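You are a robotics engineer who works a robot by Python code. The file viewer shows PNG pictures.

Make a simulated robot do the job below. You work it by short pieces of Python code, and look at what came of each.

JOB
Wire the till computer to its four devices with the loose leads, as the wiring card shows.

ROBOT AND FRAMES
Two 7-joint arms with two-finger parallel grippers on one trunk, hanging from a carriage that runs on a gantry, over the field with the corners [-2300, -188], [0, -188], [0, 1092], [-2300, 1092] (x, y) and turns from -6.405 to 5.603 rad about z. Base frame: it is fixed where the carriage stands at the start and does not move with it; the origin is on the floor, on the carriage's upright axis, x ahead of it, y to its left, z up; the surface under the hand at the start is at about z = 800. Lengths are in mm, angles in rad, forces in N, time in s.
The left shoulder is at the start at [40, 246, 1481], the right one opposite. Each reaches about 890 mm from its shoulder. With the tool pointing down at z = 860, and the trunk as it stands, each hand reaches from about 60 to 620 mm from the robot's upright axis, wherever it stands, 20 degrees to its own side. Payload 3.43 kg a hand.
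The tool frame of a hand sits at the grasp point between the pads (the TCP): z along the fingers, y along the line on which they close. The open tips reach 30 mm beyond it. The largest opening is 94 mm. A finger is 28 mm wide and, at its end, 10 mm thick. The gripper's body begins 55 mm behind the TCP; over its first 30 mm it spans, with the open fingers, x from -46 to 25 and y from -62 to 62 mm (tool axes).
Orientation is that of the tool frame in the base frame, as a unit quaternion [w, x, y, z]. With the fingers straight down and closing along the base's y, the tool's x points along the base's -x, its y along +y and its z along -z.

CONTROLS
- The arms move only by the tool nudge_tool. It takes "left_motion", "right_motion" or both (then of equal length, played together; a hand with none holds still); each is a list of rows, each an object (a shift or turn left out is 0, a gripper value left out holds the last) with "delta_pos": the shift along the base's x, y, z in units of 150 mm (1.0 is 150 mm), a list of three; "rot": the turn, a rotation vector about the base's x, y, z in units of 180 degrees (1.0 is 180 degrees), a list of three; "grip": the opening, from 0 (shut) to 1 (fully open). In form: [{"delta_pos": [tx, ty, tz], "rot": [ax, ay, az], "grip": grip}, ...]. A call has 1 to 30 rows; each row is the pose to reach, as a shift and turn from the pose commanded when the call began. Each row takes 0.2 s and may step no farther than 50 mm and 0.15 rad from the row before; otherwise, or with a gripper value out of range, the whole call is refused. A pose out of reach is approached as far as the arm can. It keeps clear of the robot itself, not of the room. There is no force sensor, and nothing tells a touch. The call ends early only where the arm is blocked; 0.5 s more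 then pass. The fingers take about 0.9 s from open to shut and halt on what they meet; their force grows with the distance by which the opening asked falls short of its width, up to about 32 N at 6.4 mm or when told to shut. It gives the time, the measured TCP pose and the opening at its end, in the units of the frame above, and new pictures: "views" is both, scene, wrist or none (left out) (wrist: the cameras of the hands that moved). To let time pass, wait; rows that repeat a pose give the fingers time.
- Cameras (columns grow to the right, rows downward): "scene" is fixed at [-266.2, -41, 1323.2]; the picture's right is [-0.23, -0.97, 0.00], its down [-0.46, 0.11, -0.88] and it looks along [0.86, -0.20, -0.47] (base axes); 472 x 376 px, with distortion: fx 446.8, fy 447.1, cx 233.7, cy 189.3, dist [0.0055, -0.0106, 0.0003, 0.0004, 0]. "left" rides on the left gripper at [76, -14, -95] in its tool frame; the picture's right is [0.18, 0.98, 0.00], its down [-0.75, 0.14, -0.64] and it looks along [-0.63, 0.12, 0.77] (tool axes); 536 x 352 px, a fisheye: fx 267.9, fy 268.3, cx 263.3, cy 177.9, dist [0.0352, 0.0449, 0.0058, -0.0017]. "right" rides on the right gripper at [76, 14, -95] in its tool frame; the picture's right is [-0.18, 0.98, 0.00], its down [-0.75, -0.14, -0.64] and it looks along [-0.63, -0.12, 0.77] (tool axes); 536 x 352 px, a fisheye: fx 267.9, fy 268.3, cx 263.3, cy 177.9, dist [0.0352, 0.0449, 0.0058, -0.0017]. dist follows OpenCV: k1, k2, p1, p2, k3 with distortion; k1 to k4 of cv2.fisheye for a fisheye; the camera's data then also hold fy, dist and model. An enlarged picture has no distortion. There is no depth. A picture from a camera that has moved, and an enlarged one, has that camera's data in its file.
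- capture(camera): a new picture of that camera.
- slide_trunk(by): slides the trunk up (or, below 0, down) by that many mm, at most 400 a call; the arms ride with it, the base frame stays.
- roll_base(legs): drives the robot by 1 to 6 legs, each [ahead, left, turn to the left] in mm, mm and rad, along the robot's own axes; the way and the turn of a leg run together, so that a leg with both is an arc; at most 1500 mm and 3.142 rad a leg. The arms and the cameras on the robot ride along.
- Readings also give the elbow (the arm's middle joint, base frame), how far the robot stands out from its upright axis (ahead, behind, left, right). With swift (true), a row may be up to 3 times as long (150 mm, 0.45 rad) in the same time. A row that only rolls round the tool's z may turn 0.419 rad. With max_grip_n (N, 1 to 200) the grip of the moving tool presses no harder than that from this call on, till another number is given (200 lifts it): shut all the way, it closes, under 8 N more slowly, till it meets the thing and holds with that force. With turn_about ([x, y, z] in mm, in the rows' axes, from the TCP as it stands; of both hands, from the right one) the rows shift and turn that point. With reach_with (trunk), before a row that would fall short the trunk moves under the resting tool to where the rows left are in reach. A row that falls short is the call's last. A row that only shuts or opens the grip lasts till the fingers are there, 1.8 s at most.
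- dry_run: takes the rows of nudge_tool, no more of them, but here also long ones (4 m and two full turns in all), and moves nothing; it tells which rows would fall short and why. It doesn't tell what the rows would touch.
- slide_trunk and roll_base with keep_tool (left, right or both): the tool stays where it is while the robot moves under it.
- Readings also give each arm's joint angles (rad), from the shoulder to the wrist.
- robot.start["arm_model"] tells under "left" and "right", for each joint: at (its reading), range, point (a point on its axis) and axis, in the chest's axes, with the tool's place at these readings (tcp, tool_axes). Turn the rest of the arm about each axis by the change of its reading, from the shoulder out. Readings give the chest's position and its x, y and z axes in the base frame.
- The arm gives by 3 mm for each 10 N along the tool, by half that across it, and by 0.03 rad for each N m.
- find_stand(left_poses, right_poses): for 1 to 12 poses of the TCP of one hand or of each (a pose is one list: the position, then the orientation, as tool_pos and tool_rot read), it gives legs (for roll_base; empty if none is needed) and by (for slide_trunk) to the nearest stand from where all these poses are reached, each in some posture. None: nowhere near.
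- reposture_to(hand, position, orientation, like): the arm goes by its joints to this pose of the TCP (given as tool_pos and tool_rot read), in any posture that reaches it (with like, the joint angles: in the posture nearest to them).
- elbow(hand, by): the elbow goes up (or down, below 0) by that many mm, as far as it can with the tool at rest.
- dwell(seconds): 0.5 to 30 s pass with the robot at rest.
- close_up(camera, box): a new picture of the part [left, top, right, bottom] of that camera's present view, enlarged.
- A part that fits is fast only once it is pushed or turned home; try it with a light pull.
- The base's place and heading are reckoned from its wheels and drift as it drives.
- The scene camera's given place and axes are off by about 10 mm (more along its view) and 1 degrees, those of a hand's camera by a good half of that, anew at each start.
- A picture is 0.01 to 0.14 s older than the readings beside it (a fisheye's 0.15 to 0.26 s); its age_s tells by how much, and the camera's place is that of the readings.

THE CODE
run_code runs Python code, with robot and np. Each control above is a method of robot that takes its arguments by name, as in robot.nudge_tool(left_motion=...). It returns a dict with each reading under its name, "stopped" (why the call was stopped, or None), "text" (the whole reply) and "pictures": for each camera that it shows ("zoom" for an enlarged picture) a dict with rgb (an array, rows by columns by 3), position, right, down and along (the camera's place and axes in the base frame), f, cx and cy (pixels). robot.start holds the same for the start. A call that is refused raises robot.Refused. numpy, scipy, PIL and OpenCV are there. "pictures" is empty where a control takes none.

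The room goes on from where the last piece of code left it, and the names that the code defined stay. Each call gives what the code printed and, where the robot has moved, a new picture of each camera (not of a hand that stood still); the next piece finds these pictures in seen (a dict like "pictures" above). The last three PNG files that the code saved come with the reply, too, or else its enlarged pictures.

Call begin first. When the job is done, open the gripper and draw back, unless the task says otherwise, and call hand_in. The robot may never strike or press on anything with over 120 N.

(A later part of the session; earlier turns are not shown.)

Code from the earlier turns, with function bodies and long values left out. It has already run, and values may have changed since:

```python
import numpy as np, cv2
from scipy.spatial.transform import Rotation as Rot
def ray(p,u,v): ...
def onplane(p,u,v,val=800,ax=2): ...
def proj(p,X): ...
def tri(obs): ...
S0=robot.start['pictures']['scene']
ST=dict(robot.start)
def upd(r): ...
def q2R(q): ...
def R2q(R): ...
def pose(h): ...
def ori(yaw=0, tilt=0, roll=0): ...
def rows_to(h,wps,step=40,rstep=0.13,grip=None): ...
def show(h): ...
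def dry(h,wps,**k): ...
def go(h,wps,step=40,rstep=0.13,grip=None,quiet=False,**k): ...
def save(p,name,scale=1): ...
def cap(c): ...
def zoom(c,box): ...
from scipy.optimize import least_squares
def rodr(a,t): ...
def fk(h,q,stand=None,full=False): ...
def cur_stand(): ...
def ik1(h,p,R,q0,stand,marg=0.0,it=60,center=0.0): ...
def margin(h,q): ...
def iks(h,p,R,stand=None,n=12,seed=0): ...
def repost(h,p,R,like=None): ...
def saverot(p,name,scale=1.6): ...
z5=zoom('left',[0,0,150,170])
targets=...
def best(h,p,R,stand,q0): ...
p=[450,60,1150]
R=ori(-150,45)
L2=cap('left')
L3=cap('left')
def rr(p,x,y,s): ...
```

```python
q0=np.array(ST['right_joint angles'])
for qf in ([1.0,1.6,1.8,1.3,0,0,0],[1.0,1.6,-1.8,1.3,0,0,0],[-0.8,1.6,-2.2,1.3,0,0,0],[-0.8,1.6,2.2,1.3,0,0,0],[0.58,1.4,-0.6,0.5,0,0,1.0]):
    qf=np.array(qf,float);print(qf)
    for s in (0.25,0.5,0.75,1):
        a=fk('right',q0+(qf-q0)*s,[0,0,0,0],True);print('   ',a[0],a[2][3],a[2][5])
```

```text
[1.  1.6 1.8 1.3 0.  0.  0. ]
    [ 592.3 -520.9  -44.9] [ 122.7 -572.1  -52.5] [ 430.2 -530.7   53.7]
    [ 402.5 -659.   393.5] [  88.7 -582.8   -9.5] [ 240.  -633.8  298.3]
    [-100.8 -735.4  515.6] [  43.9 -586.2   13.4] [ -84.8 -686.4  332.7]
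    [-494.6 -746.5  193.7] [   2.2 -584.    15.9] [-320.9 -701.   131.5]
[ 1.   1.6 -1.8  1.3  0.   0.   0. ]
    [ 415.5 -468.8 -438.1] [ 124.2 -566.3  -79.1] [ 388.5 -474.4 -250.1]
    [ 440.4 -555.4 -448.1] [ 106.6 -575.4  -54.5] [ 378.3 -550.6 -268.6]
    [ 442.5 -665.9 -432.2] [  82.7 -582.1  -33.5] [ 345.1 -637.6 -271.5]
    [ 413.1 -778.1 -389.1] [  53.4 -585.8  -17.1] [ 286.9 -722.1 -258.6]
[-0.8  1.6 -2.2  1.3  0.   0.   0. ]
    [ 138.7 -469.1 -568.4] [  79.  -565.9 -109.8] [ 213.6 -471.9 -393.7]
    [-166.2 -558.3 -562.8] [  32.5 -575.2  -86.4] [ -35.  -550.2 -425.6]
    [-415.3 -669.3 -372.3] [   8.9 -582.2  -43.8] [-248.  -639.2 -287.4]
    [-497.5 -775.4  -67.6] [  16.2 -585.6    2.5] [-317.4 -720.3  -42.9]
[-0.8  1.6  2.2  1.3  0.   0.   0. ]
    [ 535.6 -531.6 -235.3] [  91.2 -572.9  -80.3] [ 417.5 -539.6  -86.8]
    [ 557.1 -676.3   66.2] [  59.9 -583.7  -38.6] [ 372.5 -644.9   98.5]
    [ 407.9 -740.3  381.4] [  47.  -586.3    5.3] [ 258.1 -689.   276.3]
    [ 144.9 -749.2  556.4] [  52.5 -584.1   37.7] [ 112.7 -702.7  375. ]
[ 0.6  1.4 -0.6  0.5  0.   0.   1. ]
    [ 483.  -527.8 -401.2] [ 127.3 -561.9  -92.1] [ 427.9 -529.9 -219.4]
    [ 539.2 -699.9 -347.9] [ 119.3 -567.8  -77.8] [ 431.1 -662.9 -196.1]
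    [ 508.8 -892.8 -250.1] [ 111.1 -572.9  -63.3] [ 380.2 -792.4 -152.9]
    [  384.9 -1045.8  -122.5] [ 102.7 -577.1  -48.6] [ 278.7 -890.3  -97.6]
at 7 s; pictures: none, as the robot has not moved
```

```python
r=upd(robot.slide_trunk(by=130));print(r['stopped'])
r=upd(robot.roll_base(legs=[[0,400,0]]));print(r['stopped'],ST['robot x, y, heading'],ST['chest position'])
def jgo(h,q):
    p,M=fk(h,q);return repost(h,p,Rot.from_matrix(M),q)
q0=np.array(ST['right_joint angles']);qf=np.array([-0.8,1.6,-2.2,1.3,0,0,0])
for s in (0.25,0.5,0.75,1):
    r=jgo('right',q0+(qf-q0)*s)
    if r['stopped']: break
print(ST['stands out'])
```

```text
None
None [-6.3, 402.4, -0.012] [0.3, 403.2, 1612.9]
right pos [ 132.3  -67.9 1044.6] x [-0.88, -0.297, 0.37] z [-0.393, 0.02, -0.919] open 94.1 q [0.18, 1.3, -1.09, 1.7, -1.11, -0.27, 1.53] elb [67.2, -162.0, 1502.6] t 13.4
right pos [-171.7 -152.2 1052.1] x [-0.57, -0.593, 0.569] z [-0.691, -0.03, -0.723] open 94.1 q [-0.18, 1.41, -1.43, 1.57, -0.74, -0.18, 1.02] elb [22.7, -170.1, 1527.3] t 15.1
right pos [-423.1 -260.1 1241. ] x [-0.108, -0.858, 0.502] z [-0.883, -0.149, -0.446] open 94.1 q [-0.56, 1.51, -1.74, 1.44, -0.37, -0.09, 0.5] elb [0.1, -176.8, 1571.4] t 16.6
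right pos [-507.2 -366.7 1544.9] x [0.272, -0.96, 0.063] z [-0.952, -0.278, -0.132] open 94.1 q [-0.94, 1.6, -2.07, 1.3, 0.01, 0.0, 0.01] elb [12.9, -179.6, 1614.0] t 18.7
[655.0, 538.0, 331.0, 842.0]
at 19 s; pictures: scene, right, left
```

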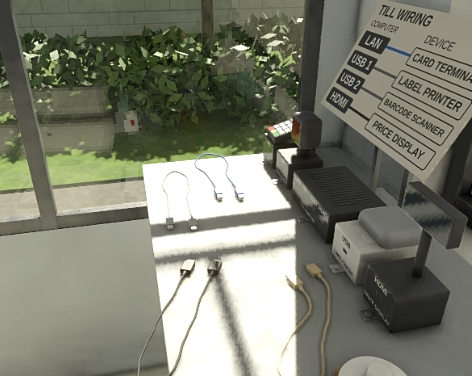

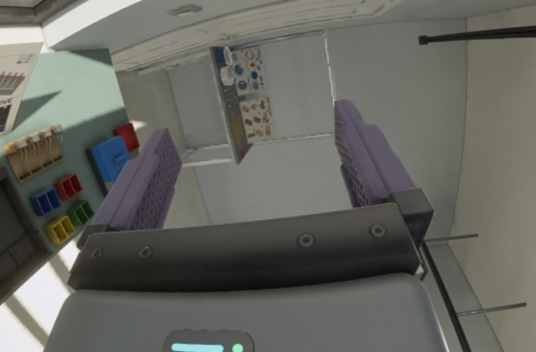

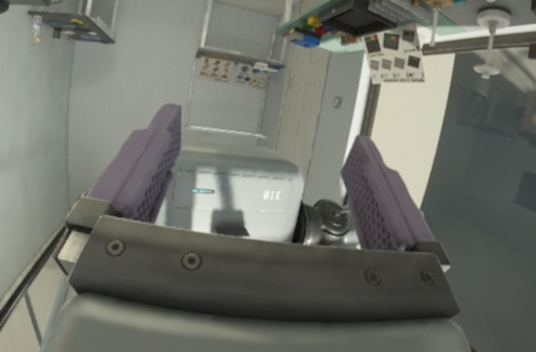

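```python
z=zoom('scene',[305,0,472,185]);save(z,'a.png',2)
WS=[0,-188,1390,np.radians(-68)]
for p in ([520,-180,1000],[500,-150,1020]):
  for q in iks('left',p,ori(-90,0),WS): 
    a=fk('left',q,WS,True);print(p,np.round(q,2).tolist(),round(margin('left',q),2),a[2][3],fk('left',q)[0])
```

```text
[520, -180, 1000] [1.83, 0.25, 2.22, 2.27, 0.85, -0.22, 1.98] 0.24 [ 460.8 -386.2 1455.1] [ 193.5  886.4 1223.4]
[520, -180, 1000] [0.26, 1.94, -1.12, 2.28, -0.69, -0.19, 1.54] 0.23 [ 540.8    0.5 1487.2] [ 193.5  886.4 1223.4]
[520, -180, 1000] [-1.1, 1.03, 0.84, 2.23, -1.47, -0.38, 1.38] 0.0 [ 476.7   98.3 1301.6] [ 193.5  886.4 1223.4]
[500, -150, 1020] [1.91, 0.32, 2.16, 2.38, 0.84, -0.23, 1.81] 0.13 [ 479.  -362.5 1476.5] [ 158.1  879.6 1243.4]
[500, -150, 1020] [0.3, 2.06, -1.24, 2.39, -0.6, -0.2, 1.51] 0.13 [ 521.6   12.5 1521. ] [ 158.1  879.6 1243.4]
at 19 s; pictures: a.png
```

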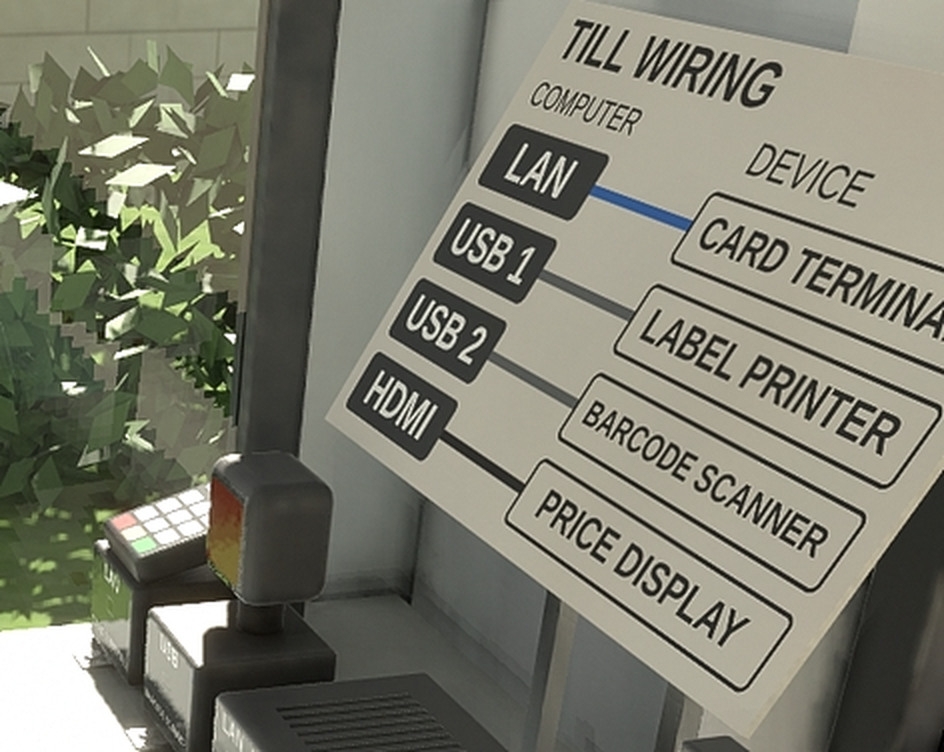

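```python
hd=ST['robot x, y, heading'][2]
r=upd(robot.roll_base(legs=[[0,0,float(np.radians(-68)-hd)]]));print(r['stopped'],ST['robot x, y, heading'],ST['chest position'],cur_stand())
show('left')
qw=np.array([0.26,1.94,-1.12,2.28,-0.69,-0.19,1.54])
q0=np.array(ST['left_joint angles'])
for s in (0.33,0.66,1): print(fk('left',q0+(qw-q0)*s)[0])
r=jgo('left',qw)
```

```text
None [-0.2, 402.0, -1.168] [0.3, 403.6, 1613.4] [0.3, 403.6, 1613.4, np.float64(-1.1640662107355078)]
left pos [ 245.6   40.4 1399.8] x [0.265, -0.335, -0.904] z [-0.557, 0.712, -0.427] open 93.9 q [1.94, 0.08, -2.56, 1.3, -0.64, 1.71, 0.05] elb [381.2, 167.3, 1712.3] t 21.9
[ 227.   144.3 1249.5]
[ 325.4  253.8 1173.2]
[ 519.7  423.1 1222.5]
left pos [ 519.3  423.3 1223.1] x [-0.017, 1.0, 0.003] z [-0.003, 0.003, -1.0] open 93.9 q [0.28, 1.94, -1.13, 2.28, -0.7, -0.19, 1.54] elb [535.0, 608.6, 1705.0] t 26.2
at 26 s; pictures: scene, right, left
```

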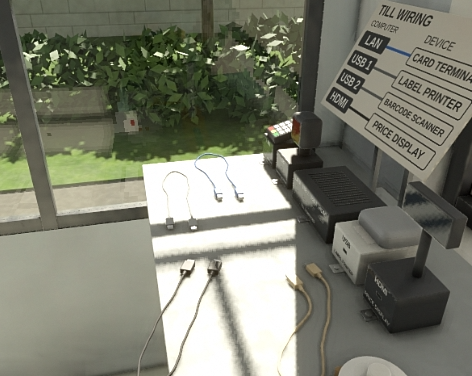

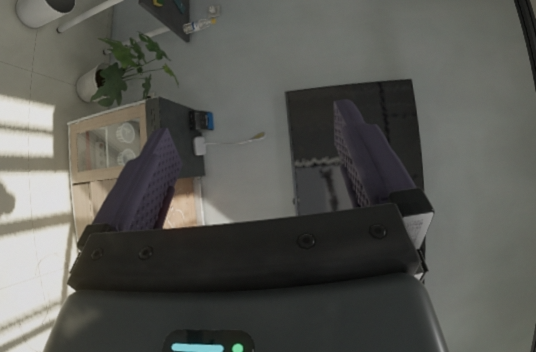

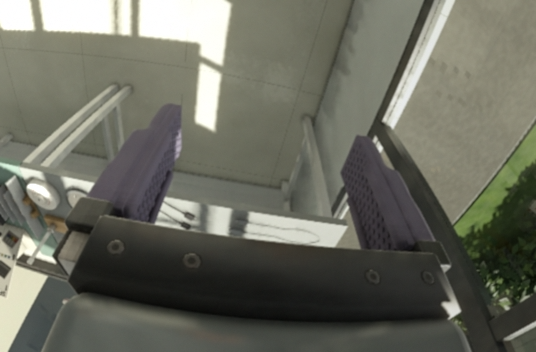

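```python
def roll_to(x,y,hd=None,**k):
    x0,y0,h0=ST['robot x, y, heading'];dx,dy=x-x0,y-y0
    leg=[dx*np.cos(h0)+dy*np.sin(h0),-dx*np.sin(h0)+dy*np.cos(h0),0 if hd is None else hd-h0]
    r=upd(robot.roll_base(legs=[[float(a) for a in leg]],**k));print(r['stopped'],ST['robot x, y, heading'],np.round(cur_stand(),3).tolist())
roll_to(-1,-186)
r=upd(robot.slide_trunk(by=float(1390-ST['chest position'][2])));print(r['text'])
```

```text
None [-5.0, -181.5, -1.162] [-4.0, -180.0, 1611.3, -1.164]
time: 32.9
left_tool_pos: [513.8, -161.4, 1002.9]
left_tool_rot: [-0.002, 0.701, 0.713, 0.0]
left_opening: 93.9
left_joint angles: [0.278, 1.943, -1.127, 2.283, -0.702, -0.187, 1.541]
left_elbow: [533.5, 21.3, 1487.2]
right_tool_pos: [-912.3, -31.2, 1324.5]
right_tool_rot: [-0.243, -0.241, 0.713, 0.612]
right_opening: 94.1
right_joint angles: [-1.061, 1.597, -1.957, 1.302, 0.017, 0.0, 0.01]
right_elbow: [-536.4, -426.5, 1392.9]
trunk travel left (down, up): [-543.0, 238.0]
robot x, y, heading: [-4.9, -181.8, -1.162]
stands out: [262.0, 538.0, 643.0, 842.0]
chest position: [-3.5, -180.6, 1391.1]
chest axes: [[0.3961, -0.9182, 0.0], [0.9182, 0.3961, 0.0], [0.0, 0.0, 1.0]]
at 33 s; pictures: scene, right, left
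```

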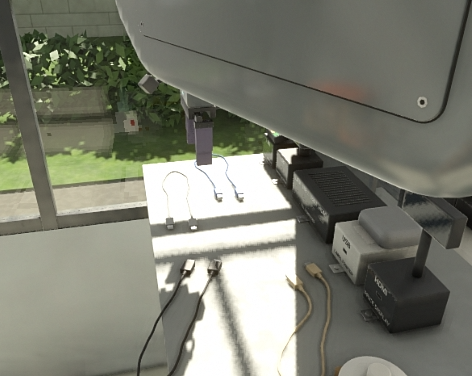

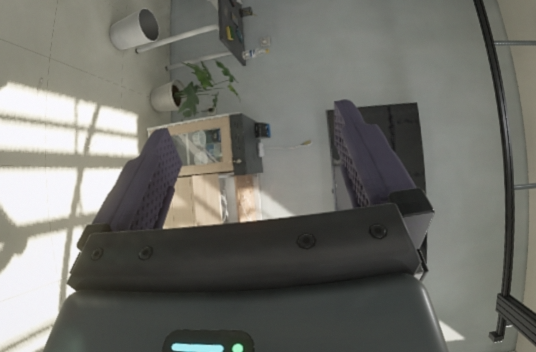

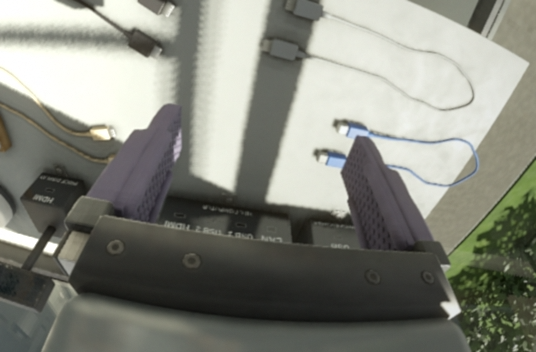

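```python
H='left'
NOM_t=None
def cam_of(p): return np.array(p['position'],float),np.stack([p['right'],p['down'],p['along']],1)
def zoom_at(X,size,c='left',cur=None):
    # enlarged picture centred on world point X, box of size px
    cur=cur or cap(c);u,v=proj(cur,X)[0];Hh,W=cur['rgb'].shape[:2]
    l=int(np.clip(round(u-size/2),0,W-size));t=int(np.clip(round(v-size/2),0,Hh-size))
    z=zoom(c,[l,t,l+size,t+size]);z['tp']=pose('left');return z
def rectify(p,O,ex,ey,w,h,res):
    # picture of the plane through O (centre), ex to the right, ey upward
    nx,ny=int(w/res),int(h/res)
    a,b=np.meshgrid((np.arange(nx)-(nx-1)/2)*res,-(np.arange(ny)-(ny-1)/2)*res)
    X=np.array(O,float)+a[...,None]*np.array(ex,float)+b[...,None]*np.array(ey,float)
    uv=proj(p,X.reshape(-1,3)).reshape(ny,nx,2).astype(np.float32)
    return cv2.remap(p['rgb'],uv[...,0],uv[...,1],cv2.INTER_CUBIC)
cur=cap('left')
zs=[zoom_at(X,90,cur=cur) for X in ([548,-140,805],[395,-160,805],[317,-291,805],[650,-245,805])]
for z in zs: print(z['f'],z['cx'],z['cy'])
save(np.vstack([np.hstack([zs[0]['rgb'],zs[1]['rgb']]),np.hstack([zs[2]['rgb'],zs[3]['rgb']])]),'a.png')
tp,TR=pose('left');c,CR=cam_of(cur);print(np.round(TR.inv().apply(c-tp),2).tolist(),np.round(TR.as_matrix().T@CR,4).tolist())
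```

```text
1226.3 75.8 940.9
1089.3 791.2 910.4
1097.4 1025.4 488.9
1387.9 -223.4 456.6
[75.8, -13.38, -93.65] [[0.1839, -0.753, -0.6317], [0.9829, 0.1413, 0.1179], [0.0005, -0.6426, 0.7662]]
at 33 s; pictures: a.png
```

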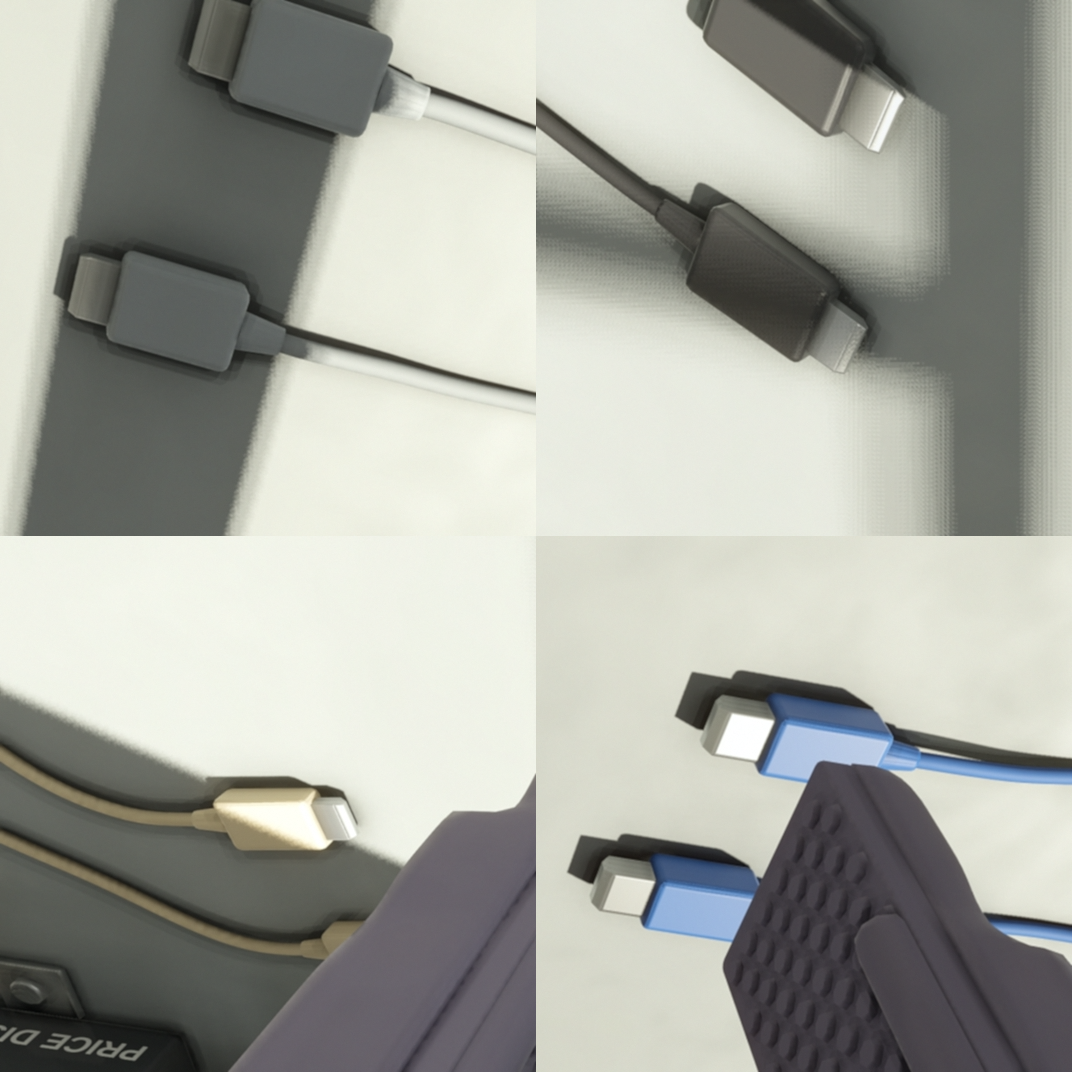

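```python
r=robot.capture(camera='left');print(r.keys())
upd(r)
cur=r['pictures']['left']
tp,TR=pose('left');c,CR=cam_of(cur);print(np.round(TR.inv().apply(c-tp),2).tolist(),np.round(TR.as_matrix().T@CR,4).tolist())
CN_t=np.array([76,-14,-95.]);CN_R=TR.as_matrix().T@CR
def look_pose(T,d,yaw,tilt,roll=0,px=(263,135)):
    R=ori(yaw,tilt,roll);v=np.array([(px[0]-263.3)/268,(px[1]-178)/268,1]);v/=np.linalg.norm(v)
    c=np.array(T,float)-d*R.apply(CN_R@v)
    return c-R.apply(CN_t),R
T=[505,-390,835]
views=[(270,-100,25,0),(270,-100,5,0),(280,-135,20,0),(280,-130,42,0),(270,-100,48,0),(280,-65,40,0),(280,-60,15,0),(270,-100,25,25),(270,-100,25,-25),(380,-100,30,0)]
for v in views:
    p,R=look_pose(T,*v);q,m=best('left',p,R,cur_stand(),ST['left_joint angles']);print(v,p,round(m,2),np.round(q,2).tolist())
```

```text
dict_keys(['stopped', 'text', 'taken', 'pictures'])
[75.8, -13.38, -93.65] [[0.1839, -0.753, -0.6317], [0.9829, 0.1413, 0.1179], [0.0005, -0.6426, 0.7662]]
(270, -100, 25, 0) [ 513.6 -277.4  933.5] 0.45 [0.12, 1.69, -1.1, 2.06, -0.2, -0.13, 1.16]
(270, -100, 5, 0) [ 506.6 -317.2  966. ] 0.36 [0.49, 1.43, -0.96, 2.04, -1.11, -0.31, 1.47]
(280, -135, 20, 0) [ 575.  -303.   949.2] 0.65 [0.28, 1.53, -0.87, 1.75, -0.82, 0.16, 0.54]
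(280, -130, 42, 0) [ 589.5 -270.6  899.3] 1.05 [0.1, 1.48, -1.01, 1.47, -0.32, 0.66, 0.53]
(270, -100, 48, 0) [ 518.7 -248.3  881.7] 0.75 [-0.11, 1.52, -1.26, 1.76, 0.5, 0.22, 1.01]
(280, -65, 40, 0) [ 433.5 -265.1  904.3] 0.33 [-0.18, 1.41, -1.27, 2.19, 0.73, -0.62, 1.07]
(280, -60, 15, 0) [ 444.2 -308.8  958.5] 0.23 [0.23, 1.44, -0.89, 2.29, -0.89, -0.69, 2.22]
(270, -100, 25, 25) [ 473.6 -270.3  919.6] 0.3 [-0.07, 1.54, -1.22, 2.22, 0.43, -0.72, 0.59]
(270, -100, 25, -25) [ 555.6 -284.8  928.9] 0.84 [0.19, 1.52, -0.94, 1.64, -0.63, 0.48, 1.19]
(380, -100, 30, 0) [ 521.5 -173.7  977.3] 0.38 [0.02, 1.96, -1.41, 2.14, 0.29, 0.09, 1.06]
at 33 s; pictures: none, as the robot has not moved
```

```python
a_=np.radians(10.6);b_=np.radians(40)
al=np.array([-np.sin(b_)*np.cos(a_),np.sin(b_)*np.sin(a_),np.cos(b_)]);ri=np.array([np.sin(a_),np.cos(a_),0])
CN_R=np.stack([ri,np.cross(al,ri),al],1)
def tool_of(p):
    c,CR=cam_of(p);U,_,Vt=np.linalg.svd(CR@CN_R.T);M=U@Vt
    return c-M@CN_t,Rot.from_matrix(M)
CAL=[]
for v in views:
    p,R=look_pose(T,*v)
    r=go('left',[(p,R)])
    if r['stopped']: break
    robot.dwell(seconds=0.5)
    cur=cap('left')
    z=zoom_at(T,190,cur=cur)
    CAL.append((cur,z))
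    tp,TR=tool_of(z);print('   ',tp-p,np.round((TR*R.inv()).as_rotvec(),4).tolist(),tool_of(cur)[0]-tp)
ims=[rectify(z,T,[-1,0,0],[0,0,1],200,70,0.4) for c,z in CAL]
save(np.hstack([np.vstack(ims[:5]),np.vstack(ims[5:10])]),'a.png')
```

```text
left pos [ 515.3 -275.   933.4] x [0.157, 0.893, -0.422] z [-0.071, -0.416, -0.906] open 93.9 q [0.26, 1.68, -1.24, 2.06, -0.21, -0.13, 1.15] elb [552.3, 8.1, 1401.6] t 34.1
    [ 0.8  2.3 -0.8] [0.0003, -0.0022, 0.0019] [0. 0. 0.]
left pos [ 506.1 -318.5  963.3] x [0.171, 0.981, -0.087] z [-0.017, -0.085, -0.996] open 93.9 q [0.49, 1.43, -0.96, 2.04, -1.11, -0.31, 1.46] elb [563.0, -34.8, 1332.9] t 35.6
    [-1.2 -1.9 -2.7] [0.0037, 0.0021, -0.0001] [0. 0. 0.]
left pos [ 575.4 -301.7  950.7] x [0.665, 0.662, -0.346] z [-0.244, -0.245, -0.938] open 93.9 q [0.41, 1.54, -1.0, 1.75, -0.81, 0.18, 0.54] elb [562.4, -14.2, 1362.4] t 37.7
    [-0.7 -0.5  1.1] [-0.0007, 0.0011, -0.0007] [0. 0. 0.]
left pos [ 589.2 -274.3  897.8] x [0.482, 0.568, -0.667] z [-0.43, -0.51, -0.745] open 93.9 q [0.22, 1.49, -1.13, 1.47, -0.31, 0.65, 0.54] elb [554.3, -6.3, 1337.1] t 39.2
    [-0.9 -3.5 -1.3] [0.0038, -0.0042, -0.0017] [0. 0. 0.]
left pos [ 519.5 -245.5  881.6] x [0.114, 0.661, -0.742] z [-0.122, -0.732, -0.67] open 93.9 q [-0.08, 1.52, -1.3, 1.76, 0.52, 0.22, 1.02] elb [547.8, 7.7, 1343.3] t 41.1
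    [0.8 3.2 0.8] [0.0044, -0.0016, 0.0019] [0. 0. 0.]
left pos [ 433.3 -265.9  905.4] x [-0.325, 0.692, -0.644] z [0.265, -0.588, -0.765] open 93.9 q [-0.13, 1.42, -1.31, 2.19, 0.73, -0.61, 1.09] elb [539.5, 14.0, 1306.8] t 43.2
    [-1.6 -1.7 -0.5] [-0.003, 0.0064, -0.0054] [0. 0. 0.]
left pos [ 444.1 -307.6  958.7] x [-0.482, 0.836, -0.262] z [0.129, -0.228, -0.965] open 93.9 q [0.28, 1.46, -0.95, 2.29, -0.86, -0.68, 2.21] elb [558.4, -22.1, 1334.2] t 44.9
    [-1.4  0.1  0.1] [-0.0004, 0.0002, -0.002] [0. 0. 0.]
left pos [ 470.5 -272.6  917.9] x [0.331, 0.865, -0.378] z [0.308, -0.478, -0.823] open 93.9 q [-0.04, 1.53, -1.23, 2.22, 0.42, -0.74, 0.59] elb [552.3, 7.9, 1344.8] t 47.2
    [-1.8 -1.9 -0.7] [0.0061, -0.0039, 0.005] [0. 0. 0.]
left pos [ 557.8 -284.7  929.6] x [-0.023, 0.923, -0.384] z [-0.449, -0.353, -0.821] open 93.9 q [0.19, 1.53, -0.94, 1.63, -0.63, 0.49, 1.19] elb [557.2, -9.9, 1357.5] t 49.5
    [ 2.5  0.3 -0.2] [0.0019, -0.0018, 0.0043] [0. 0. 0.]
left pos [ 519.6 -171.1  977.7] x [0.156, 0.853, -0.498] z [-0.087, -0.49, -0.867] open 93.9 q [0.1, 1.96, -1.47, 2.14, 0.26, 0.1, 1.03] elb [532.3, 13.3, 1492.4] t 51.2
    [-1.7  0.2  0.9] [0.0018, 0.0026, -0.0067] [0. 0. 0.]
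at 52 s; pictures: scene, left, a.png
```

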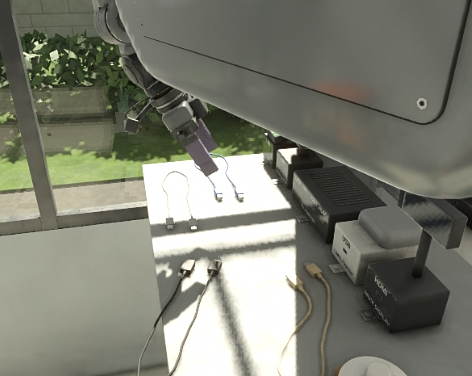

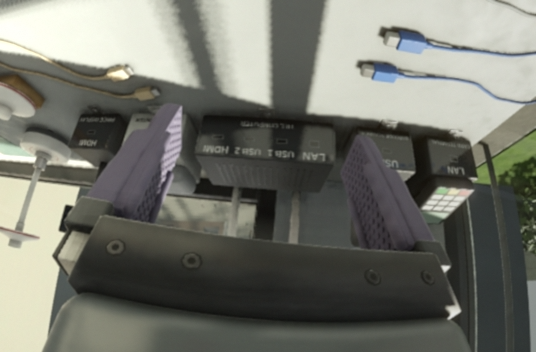

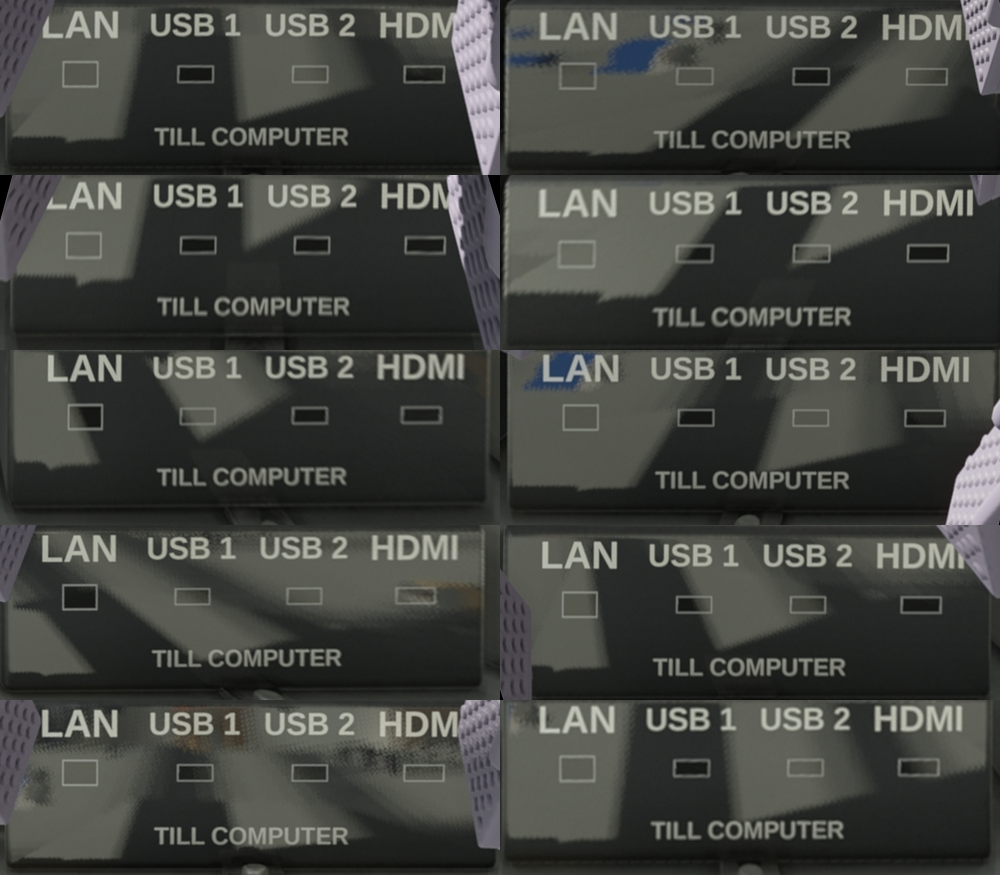

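```python
from scipy import ndimage as ndi
def gray(im): return im.astype(np.float32).mean(2)
def peak(a,i):
    d=a[i-1]-2*a[i]+a[i+1];return i+(0.5*(a[i-1]-a[i+1])/d if d<0 else 0)
SZ={'LAN':(13.6,10.0),'USB':(14.0,6.8),'HDMI':(16.0,6.8)}
def find_sock(p,X,kind,search=7,ex=(-1,0,0),res=0.1,ret=False):
    w,h=SZ[kind];W=w+2*search+4;Hh=h+2*search+4;ex=np.array(ex,float);ey=np.array([0,0,1.])
    im=rectify(p,X,ex,ey,W,Hh,res);g=gray(im);ny,nx=g.shape
    s=0.3/res
    gx=-ndi.gaussian_filter(g,(1,s),order=(0,2));gy=-ndi.gaussian_filter(g,(s,1),order=(2,0))
    k=np.ones((1,13),np.uint8)
    tx=cv2.morphologyEx(ndi.gaussian_filter(g,1),cv2.MORPH_TOPHAT,np.ones((1,15),np.uint8));ty=cv2.morphologyEx(ndi.gaussian_filter(g,1),cv2.MORPH_TOPHAT,np.ones((17,1),np.uint8))
    tx=ndi.gaussian_filter(np.minimum(tx,40),1.5);ty=ndi.gaussian_filter(np.minimum(ty,40),1.5)
    a,b=int(round(w/2/res)),int(round(h/2/res))
    vx=ndi.uniform_filter1d(tx,int(1.5*b),0);hy=ndi.uniform_filter1d(ty,int(1.6*a),1)
    sc=np.sqrt(np.sqrt(np.roll(vx,a,1)*np.roll(vx,-a,1)*np.roll(hy,b,0)*np.roll(hy,-b,0)+1e-6))
    m=np.zeros_like(sc);m[b+10:-b-10,a+10:-a-10]=1
    j,i=np.unravel_index(np.argmax(sc*m),sc.shape)
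    def f(prof,c): 
        k=c-7+np.argmax(prof[c-7:c+8]);return peak(prof,k)
    x0,x1=f(vx[j],i-a),f(vx[j],i+a);y0,y1=f(hy[:,i],j-b),f(hy[:,i],j+b)
    C=np.array(X,float)+ex*((x0+x1)/2-(nx-1)/2)*res-ey*((y0+y1)/2-(ny-1)/2)*res
    out=(C,((x1-x0)*res,(y1-y0)*res),sc[j,i])
    return out+(im,) if ret else out
SK={'LAN':('LAN',[573,-390,840]),'U1':('USB',[527,-390,840]),'U2':('USB',[481,-390,840]),'HD':('HDMI',[436,-390,840])}
OBS=[]
for i,(c,z) in enumerate(CAL):
    s=''
    for n,(k,X) in SK.items():
        C,wh,sc=find_sock(z,X,k);OBS.append((i,n,proj(z,C)[0]));s+=f' {n} {C[0]:.2f} {C[2]:.2f} ({wh[0]:.1f} {wh[1]:.1f} {sc:.0f})'
    print(i,s)
```

```text
0  LAN 572.80 840.28 (13.7 9.8 36) U1 526.74 840.29 (14.0 6.4 39) U2 480.88 840.26 (13.9 6.3 29) HD 435.26 840.23 (15.8 6.3 38)
1  LAN 571.48 841.77 (13.6 9.8 28) U1 525.70 841.90 (13.8 6.3 34) U2 480.18 841.90 (13.8 6.3 34) HD 434.89 841.85 (15.7 6.3 33)
2  LAN 570.86 843.16 (13.5 9.7 38) U1 525.83 843.47 (13.6 6.2 22) U2 481.03 843.71 (13.6 6.2 30) HD 436.41 843.93 (15.4 6.2 22)
3  LAN 573.02 841.10 (13.5 9.7 40) U1 527.99 841.31 (13.6 6.2 29) U2 483.23 841.53 (13.6 6.2 23) HD 438.70 841.75 (15.4 6.1 17)
4  LAN 572.98 840.88 (13.7 9.8 37) U1 526.91 840.83 (14.0 6.3 39) U2 481.06 840.78 (13.9 6.3 38) HD 435.39 840.73 (15.8 6.3 33)
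5  LAN 573.87 839.55 (14.0 9.9 25) U1 527.03 839.47 (14.2 6.4 24) U2 480.51 839.38 (14.1 6.4 39) HD 434.24 839.28 (16.0 6.3 34)
6  LAN 574.29 838.26 (14.1 10.1 14) U1 527.13 838.47 (14.2 6.5 26) U2 480.31 838.61 (14.2 6.4 30) HD 433.76 838.68 (16.1 6.4 39)
7  LAN 572.69 842.96 (13.7 9.8 35) U1 526.58 842.88 (14.0 6.3 38) U2 480.66 842.77 (13.9 6.3 28) HD 434.93 842.64 (15.8 6.3 38)
8  LAN 573.09 838.11 (13.6 9.8 38) U1 527.32 838.09 (13.9 6.3 35) U2 481.81 838.04 (13.8 6.3 34) HD 436.53 837.98 (15.7 6.3 38)
9  LAN 574.05 842.48 (13.7 9.8 24) U1 528.33 842.69 (13.9 6.3 34) U2 482.80 842.85 (13.8 6.3 21) HD 437.44 843.01 (15.7 6.3 28)
at 52 s; pictures: none, as the robot has not moved
```

```python
def adj(p,d6):
    c,CR=cam_of(p);U,_,Vt=np.linalg.svd(CR);CR=U@Vt
    c2=c+CR@d6[:3];CR2=CR@cv2.Rodrigues(np.array(d6[3:6],float))[0]
    q=dict(p);q.update(position=c2,right=CR2[:,0],down=CR2[:,1],along=CR2[:,2]);return q
def wadj(p,d6):
    # shift and turn about the TCP, world axes
    tp,_=tool_of(p);c,CR=cam_of(p);M=cv2.Rodrigues(np.array(d6[3:6],float))[0]
    q=dict(p);CR2=M@CR;q.update(position=tp+d6[:3]+M@(c-tp),right=CR2[:,0],down=CR2[:,1],along=CR2[:,2]);return q
names=list(SK);NV=len(CAL)
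def res_f(x,sp=0.7,sr=0.002):
    d=x[:6];X0=x[6:9];yaw,pitch=x[9],x[10];e=x[11:].reshape(NV,6)
    P={n:X0-np.array([np.cos(yaw),np.sin(yaw),0])*pitch*k for k,n in enumerate(names)}
    cams=[adj(wadj(CAL[i][1],e[i]),d) for i in range(NV)]
    r=[(proj(cams[i],P[n])[0]-uv)/0.15 for i,n,uv in OBS]
    return np.r_[np.concatenate(r),(e[:,:3]/sp).ravel(),(e[:,3:]/sr).ravel(),d[:3]/5,d[3:]/0.01]
x0=np.r_[np.zeros(6),573,-390,840,0,46,np.zeros(NV*6)]
xs=np.r_[[1]*3,[0.002]*3,1,1,1,0.002,0.2,np.tile([1,1,1,.002,.002,.002],NV)]
sol=least_squares(res_f,x0,x_scale=xs)
sd=np.sqrt(np.diag(np.linalg.inv(sol.jac.T@sol.jac)))
print(np.round(sol.x[:11],4).tolist());print(np.round(sd[:11],4).tolist())
print('px rms',sol.fun[:80].std()*0.15);e=sol.x[11:].reshape(NV,6);print(np.c_[e[:,:3],e[:,3:]*1000])
```

```text
[-1.1225, -0.0374, 2.0404, 0.0065, -0.0121, -0.0025, 567.5086, -390.107, 839.4099, 0.0015, 45.6215]
[1.0152, 0.9551, 1.9759, 0.0019, 0.0031, 0.0015, 0.7325, 0.592, 0.8179, 0.0032, 0.3149]
px rms 0.03289027916994543
[[-0.2 -0.6  0.2 -0.7  0.5  0.2]
 [ 0.5  0.1  0.3 -0.   0.   0.2]
 [ 1.1 -0.4 -0.2 -0.2 -0.1  1.9]
 [-0.3  0.3  0.2 -0.  -0.6 -0.8]
 [-0.3 -0.5 -0.5  0.4  0.8  0.4]
 [ 0.1  0.7  0.4 -0.   0.2  0.9]
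 [ 0.7  0.2 -0.4  0.4 -0.9 -0.2]
 [-0.8 -0.1 -0.2  0.1  0.7 -1. ]
 [-0.5 -0.1  0.7 -0.7  1.4 -0. ]
 [-0.3  0.4 -0.5  1.4 -2.  -1.8]]
at 52 s; pictures: none, as the robot has not moved
```

```python
D6=sol.x[:6].copy()
def cor(p): return adj(p,D6)
def szoom(X,size=62):
    u,v=proj(S0,X)[0];w=size*472/376
    l=int(round(u-w/2));t=int(round(v-size/2));return zoom('scene',[l,t,l+int(w),t+size])
Z=[szoom(X) for X in ([500,-390,840],[322,-390,840],[210,-390,840],[745,-390,840])]
print([(z['f'],z['rgb'].shape) for z in Z])
def gam(im,g=0.6): return (255*(im/255.)**g).astype(np.uint8)
save(gam(np.vstack([np.hstack([Z[0]['rgb'],Z[1]['rgb']]),np.hstack([Z[2]['rgb'],Z[3]['rgb']])])),'a.png',1.3)
```

```text
[(2714.5, (376, 472, 3)), (2714.5, (376, 472, 3)), (2714.5, (376, 472, 3)), (2714.5, (376, 472, 3))]
at 52 s; pictures: a.png
```

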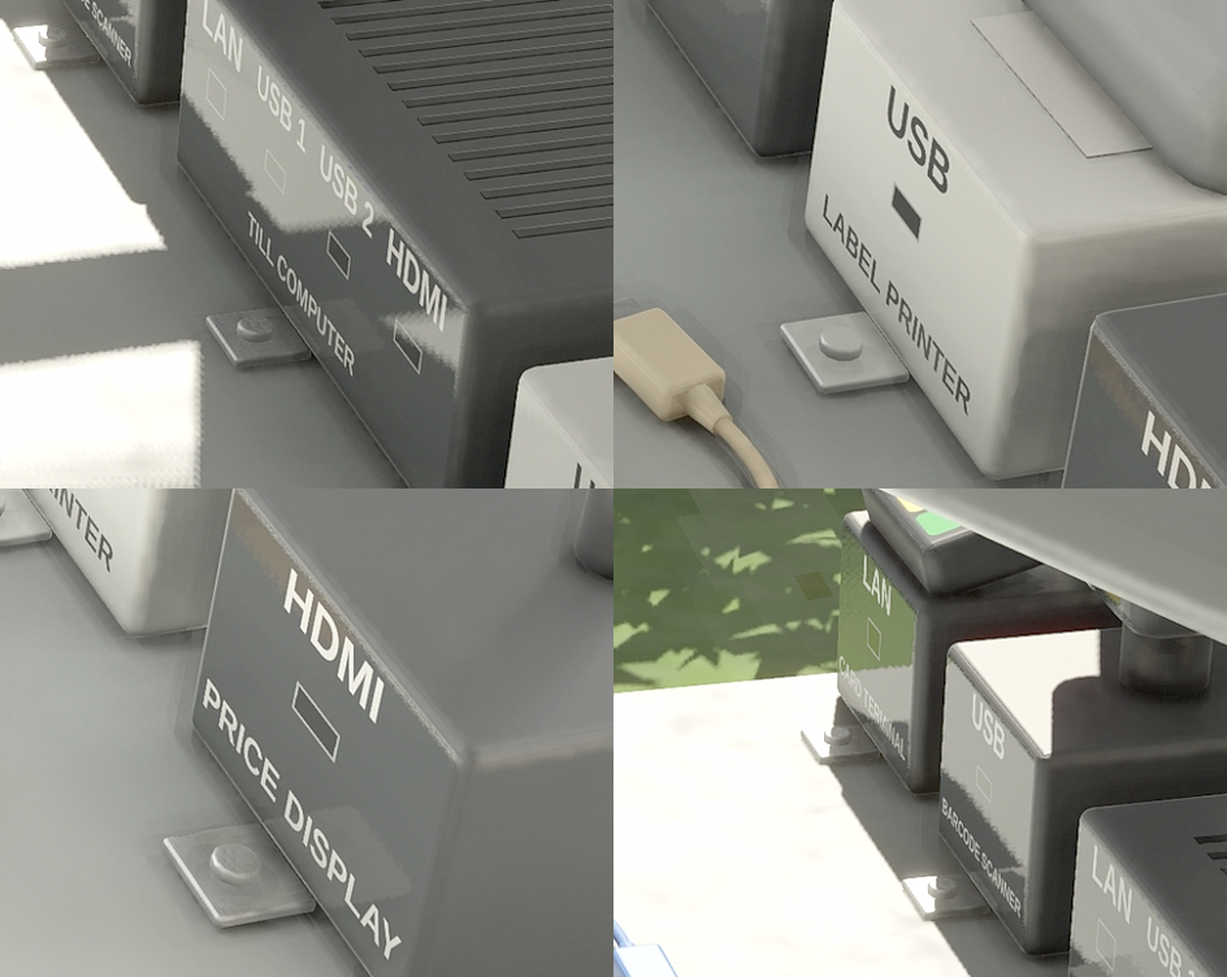

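```python
CMD=list(tool_of(cap('left')))
LOG=[]
def mk_rows(wps,step=40,rstep=0.13,grip=None,hold=0):
    p0,R0=CMD;rows=[];pa,Ra=p0,R0
    for pb,Rb in wps:
        pb=pa if pb is None else np.array(pb,float);Rb=Ra if Rb is None else Rb
        rv=(Rb*Ra.inv()).as_rotvec()
        n=max(1,int(np.ceil(np.linalg.norm(pb-pa)/step-1e-6)),int(np.ceil(np.linalg.norm(rv)/rstep)))
        for i in range(1,n+1):
            p=pa+(pb-pa)*i/n;R=Rot.from_rotvec(rv*i/n)*Ra
            row={'delta_pos':((p-p0)/150).tolist(),'rot':((R*R0.inv()).as_rotvec()/np.pi).tolist()}
            if grip is not None: row['grip']=float(grip)
            rows.append(row)
        pa,Ra=pb,Rb
    return rows+[rows[-1]]*hold,pa,Ra
class Halt(Exception): pass
def mv(*wps,step=40,rstep=0.13,grip=None,hold=0,check=True,quiet=False,**k):
    rows,pa,Ra=mk_rows(wps,step,rstep,grip,hold)
    if check:
        t=robot.dry_run(left_motion=rows)['text']
        if 'every row is in reach' not in t: raise Halt(t)
    r=upd(robot.nudge_tool(left_motion=rows,**k))
    CMD[0],CMD[1]=pa.copy(),Ra
    p,R=pose('left');e=p-pa;er=(R*Ra.inv()).as_rotvec();LOG.append(np.r_[e,er*1000])
    if not quiet: print('cmd',pa,'err',e,er*1000,'open',ST['left_opening'],'q',np.round(ST['left_joint angles'],2).tolist(),'chest z',ST['chest position'][2],'t',ST['time'])
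    if r['stopped']:
        print(r['text']);CMD[0],CMD[1]=p,R;raise Halt(r['stopped'])
    return r
DEV={'TERM':('LAN',[795,-390,840]),'SCAN':('USB',[698,-390,840]),'PRN':('USB',[322,-390,840]),'DISP':('HDMI',[210,-390,840])}
SV={n:[] for n in DEV}
def survey(T,vs,ns,size=190):
    for v in vs:
        mv(look_pose(T,*v),hold=1)
        cur=cap('left');z=zoom_at(T,size,cur=cur)
        for n in ns: SV[n].append(z)
survey([745,-390,835],[(290,-100,42),(290,-80,12),(290,-115,12),(290,-70,38)],['TERM','SCAN'])
ims=[rectify(cor(z),[745,-390,845],[-1,0,0],[0,0,1],200,100,0.4) for z in SV['TERM']]
save(np.hstack([np.vstack(ims[:2]),np.vstack(ims[2:])]),'a.png')
```

```text
cmd [ 759.1 -234.8  902.3] err [ 0.9  3.  -1.4] [-3.3  1.9  0.9] open 93.9 q [0.27, 1.4, -1.25, 0.98, 0.05, 0.8, 1.09] chest z 1390.6 t 53.5
cmd [ 714.6 -293.   970.9] err [ 1.5  1.2 -1.3] [ 3.6 -5.1  4. ] open 93.9 q [0.6, 1.51, -1.06, 1.47, -0.91, 0.04, 1.3] chest z 1390.6 t 55.2
cmd [ 775.8 -293.1  970.9] err [0.7 0.5 1. ] [ 3.2 -0.8 -0.9] open 93.9 q [0.86, 1.26, -1.1, 0.88, -1.22, 0.18, 0.3] chest z 1390.6 t 56.8
cmd [ 681.3 -253.3  912.9] err [ 1.5 -0.2  1.5] [ 2.8 -4.6  3. ] open 93.9 q [0.17, 1.63, -1.29, 1.65, 0.21, 0.0, 1.53] chest z 1390.6 t 58.8
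at 59 s; pictures: scene, left, a.png
```

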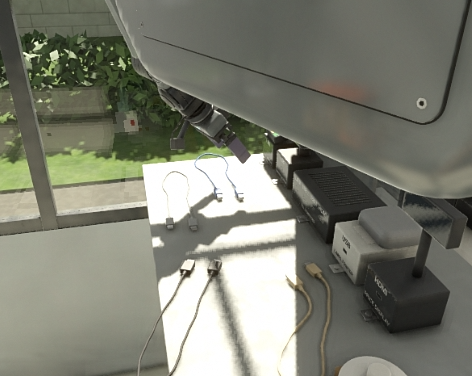

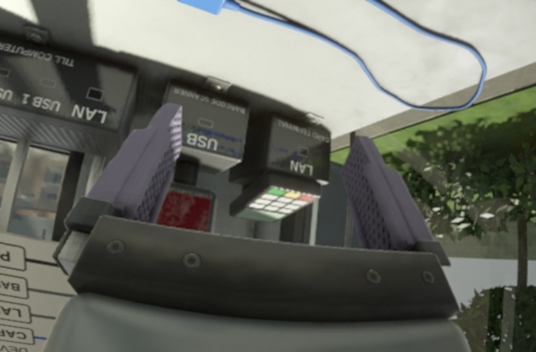

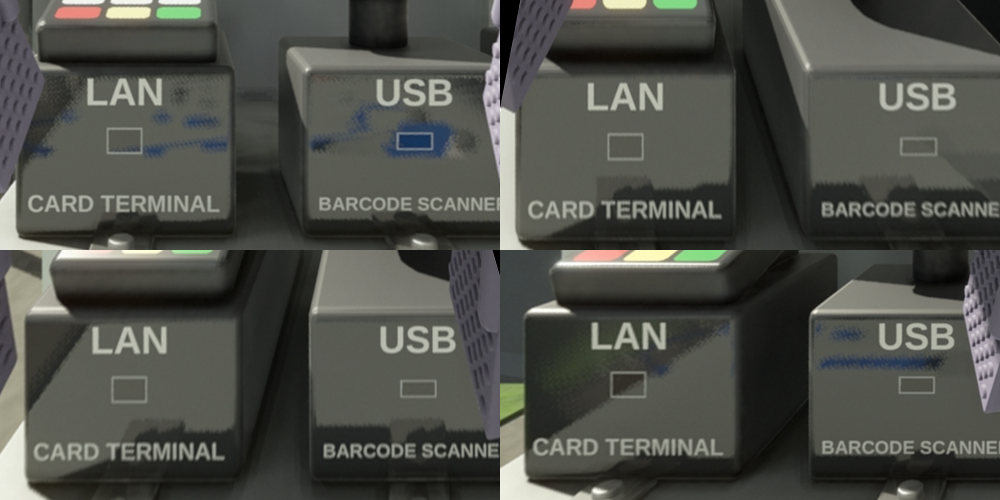

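```python
DEV['SCAN']=('USB',[678,-390,838]);DEV['TERM']=('LAN',[794,-390,839])
SOCK={}
def tri_sock(n,finder=None):
    k,X=DEV[n]
    for it in range(2):
        obs=[];whs=[]
        for z in SV[n]:
            zc=cor(z);C,wh,sc=(finder or find_sock)(zc,X,k);obs.append((zc,*proj(zc,C)[0]));whs.append(np.r_[wh,sc])
        X,e=tri(obs)
    print(n,X,e,np.array(whs).tolist() if 0 else np.round(whs,1).tolist());SOCK[n]=X
tri_sock('TERM');tri_sock('SCAN')
for v in [(290,-115,42),(290,-120,12),(290,-85,12),(290,-90,40)]:
    p,R=look_pose([266,-390,835],*v);q,m=best('left',p,R,cur_stand(),ST['left_joint angles']);print(v,p,round(m,2),np.round(q,2).tolist())
```

```text
TERM [ 794.3 -389.5  839.3] [0.9 1.1 1.7 1.9] [[13.6, 9.8, 37.5], [13.5, 9.8, 27.1], [13.7, 9.9, 32.9], [13.5, 9.7, 33.2]]
SCAN [ 678.5 -389.3  839.4] [1.1 1.  1.6 1.7] [[13.8, 6.3, 38.0], [13.7, 6.3, 28.7], [13.9, 6.4, 23.1], [13.7, 6.3, 33.4]]
(290, -115, 42) [ 319.8 -243.8  902.3] 0.31 [-0.16, 1.47, -1.3, 2.2, 0.36, -0.14, 0.57]
(290, -120, 12) [ 305.1 -296.1  970.9] 0.05 [0.52, 1.26, -1.2, 2.46, -1.09, -0.69, 1.54]
(290, -85, 12) [ 244.2 -290.7  970.9] -0.0 [0.96, 0.83, -1.78, 2.51, -1.47, -0.98, 2.91]
(290, -90, 40) [ 252.9 -237.2  907.6] 0.22 [-0.38, 1.15, -1.34, 2.3, 0.88, -0.48, 0.35]
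at 59 s; pictures: none, as the robot has not moved
```

```python
def trunk(z):
    by=float(z-ST['chest position'][2]);by=float(np.round(by))
    r=upd(robot.slide_trunk(by=by));CMD[0]=CMD[0]+[0,0,by];print('trunk',r['stopped'],ST['chest position'],pose('left')[0]-CMD[0])
trunk(1470)
mv(([450,-220,950],ori(-100,35)))
survey([266,-390,835],[(290,-115,42),(290,-120,12),(290,-95,15),(290,-90,40)],['PRN','DISP'])
ims=[rectify(cor(z),[266,-390,845],[-1,0,0],[0,0,1],200,100,0.4) for z in SV['PRN']]
save(np.hstack([np.vstack(ims[:2]),np.vstack(ims[2:])]),'a.png')
```

```text
trunk None [-3.9, -180.6, 1468.3] [1.1 0.9 0.5]
cmd [ 450. -220.  950.] err [ 2.9 -0.7 -0.1] [ 0.8 -2.2  3. ] open 93.9 q [0.08, 1.56, -1.49, 2.0, 0.34, -0.09, 0.93] chest z 1468.3 t 61.9
cmd [ 319.8 -243.8  902.3] err [ 1.6 -2.5 -0.7] [-3.9 -4.1  6.1] open 93.9 q [0.03, 1.27, -1.52, 1.93, 0.39, -0.08, 0.59] chest z 1468.3 t 63.3
cmd [ 305.1 -296.1  970.9] err [2.9 0.2 1.8] [-1.4 -4.5 -0.7] open 93.9 q [0.42, 1.2, -1.32, 2.25, -0.75, -0.74, 1.21] chest z 1468.3 t 65.0
cmd [ 262.4 -281.5  965.4] err [0.4 1.9 0.4] [-1.1 -4.   2.1] open 93.9 q [0.27, 1.15, -1.4, 2.31, -0.39, -1.01, 1.38] chest z 1469.7 t 66.4
cmd [ 252.9 -237.2  907.6] err [ 1.9 -1.   0.4] [-0.9 -5.3  1.9] open 93.9 q [-0.09, 1.03, -1.63, 2.01, 0.89, -0.44, 0.55] chest z 1469.8 t 67.9
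at 68 s; pictures: scene, right, left, a.png
```

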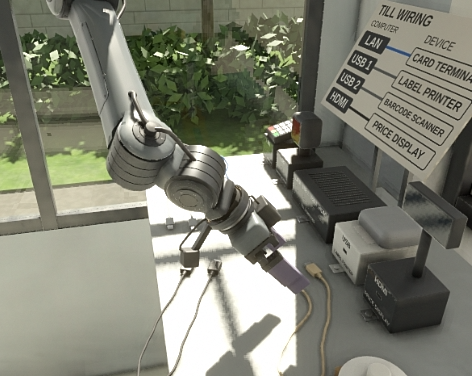

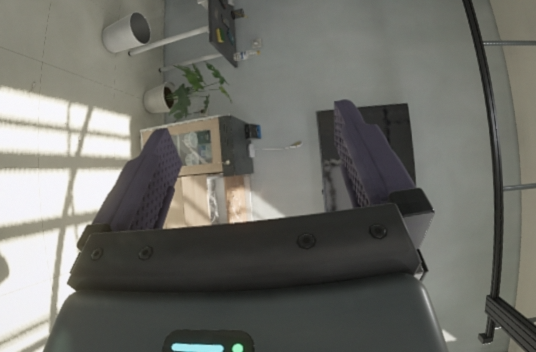

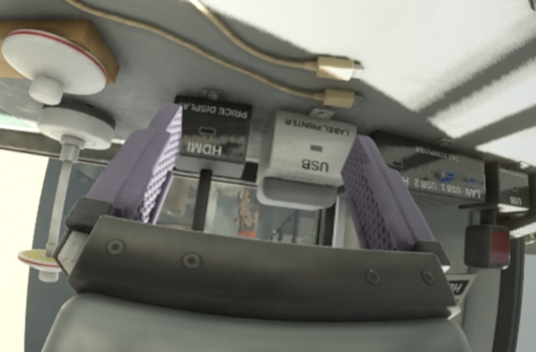

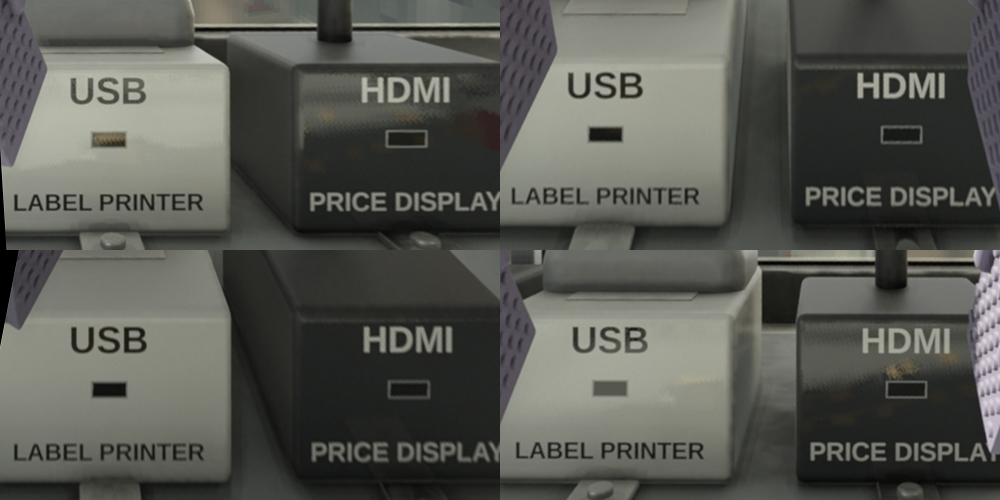

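```python
def find_dark(p,X,kind,search=6,ex=(-1,0,0),res=0.1):
    w,h=SZ[kind];ex=np.array(ex,float);ey=np.array([0,0,1.])
    g=gray(rectify(p,X,ex,ey,w+2*search+4,h+2*search+4,res));ny,nx=g.shape
    gx=ndi.gaussian_filter(g,2,order=(0,1));gy=ndi.gaussian_filter(g,2,order=(1,0))
    a,b=int(round(w/2/res)),int(round(h/2/res))
    vx=ndi.uniform_filter1d(gx,int(1.4*b),0);hy=ndi.uniform_filter1d(gy,int(1.6*a),1)
    P=lambda v:np.maximum(v,0)
    sc=(P(-np.roll(vx,a,1))*P(np.roll(vx,-a,1))*P(-np.roll(hy,b,0))*P(np.roll(hy,-b,0)))**.25
    j,i=np.unravel_index(np.argmax(sc),sc.shape)
    def f(prof,c): 
        k=c-7+np.argmax(prof[c-7:c+8]);return peak(prof,k)
    x0,x1=f(-vx[j],i-a),f(vx[j],i+a);y0,y1=f(-hy[:,i],j-b),f(hy[:,i],j+b)
    C=np.array(X,float)+ex*((x0+x1)/2-(nx-1)/2)*res-ey*((y0+y1)/2-(ny-1)/2)*res
    return C,((x1-x0)*res,(y1-y0)*res),sc[j,i]
SZ['USB']=(13.85,6.3);SZ['HDMI']=(15.7,6.3);SZ['LAN']=(13.6,9.8)
DEV['PRN']=('USB',[323,-390,840]);DEV['DISP']=('HDMI',[204,-390,840])
tri_sock('PRN',find_dark);tri_sock('DISP')
for k,n in enumerate(names): SOCK[n]=np.array([567.5-45.62*k,-390.1,839.4])
PV={}
def top_views(name,T,vs,size=110):
    for v in vs:
        mv(look_pose(T,*v),hold=1)
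        cur=cap('left');z=zoom_at(T,size,cur=cur);PV.setdefault(name,[]).append(z)
def topim(z,T,zz,w=110,h=110,res=0.2): return rectify(cor(z),[T[0],T[1],zz],[0,-1,0],[1,0,0],w,h,res)
Tt=[322,-310,810]
for v in [(220,-90,-15),(220,-30,-10),(220,0,-25)]:
    p,R=look_pose(Tt,*v);q,m=best('left',p,R,cur_stand(),ST['left_joint angles']);print(v,p,round(m,2),np.round(q,2).tolist())
```

```text
PRN [ 322.7 -390.3  839.6] [0.6 0.7 1.7 0.7] [[13.3, 5.8, 6.5], [13.1, 5.6, 7.0], [13.0, 5.5, 7.8], [13.3, 5.8, 5.5]]
DISP [ 203.8 -389.8  839.8] [0.4 1.  1.8 0.6] [[15.8, 6.3, 38.2], [15.9, 6.4, 24.9], [15.7, 6.3, 37.7], [15.8, 6.3, 39.0]]
(220, -90, -15) [ 315.5 -300.4  909.7] 0.16 [0.78, 0.8, -1.62, 1.83, -1.31, -0.54, 2.17]
(220, -30, -10) [ 302.9 -306.5  908.5] 0.15 [0.27, 0.89, -1.01, 1.89, -1.23, -0.65, 2.85]
(220, 0, -25) [ 329.9 -316.5  909.8] 0.0 [-0.0, 0.87, -0.56, 1.75, -1.25, -0.36, 3.0]
at 68 s; pictures: none, as the robot has not moved
```

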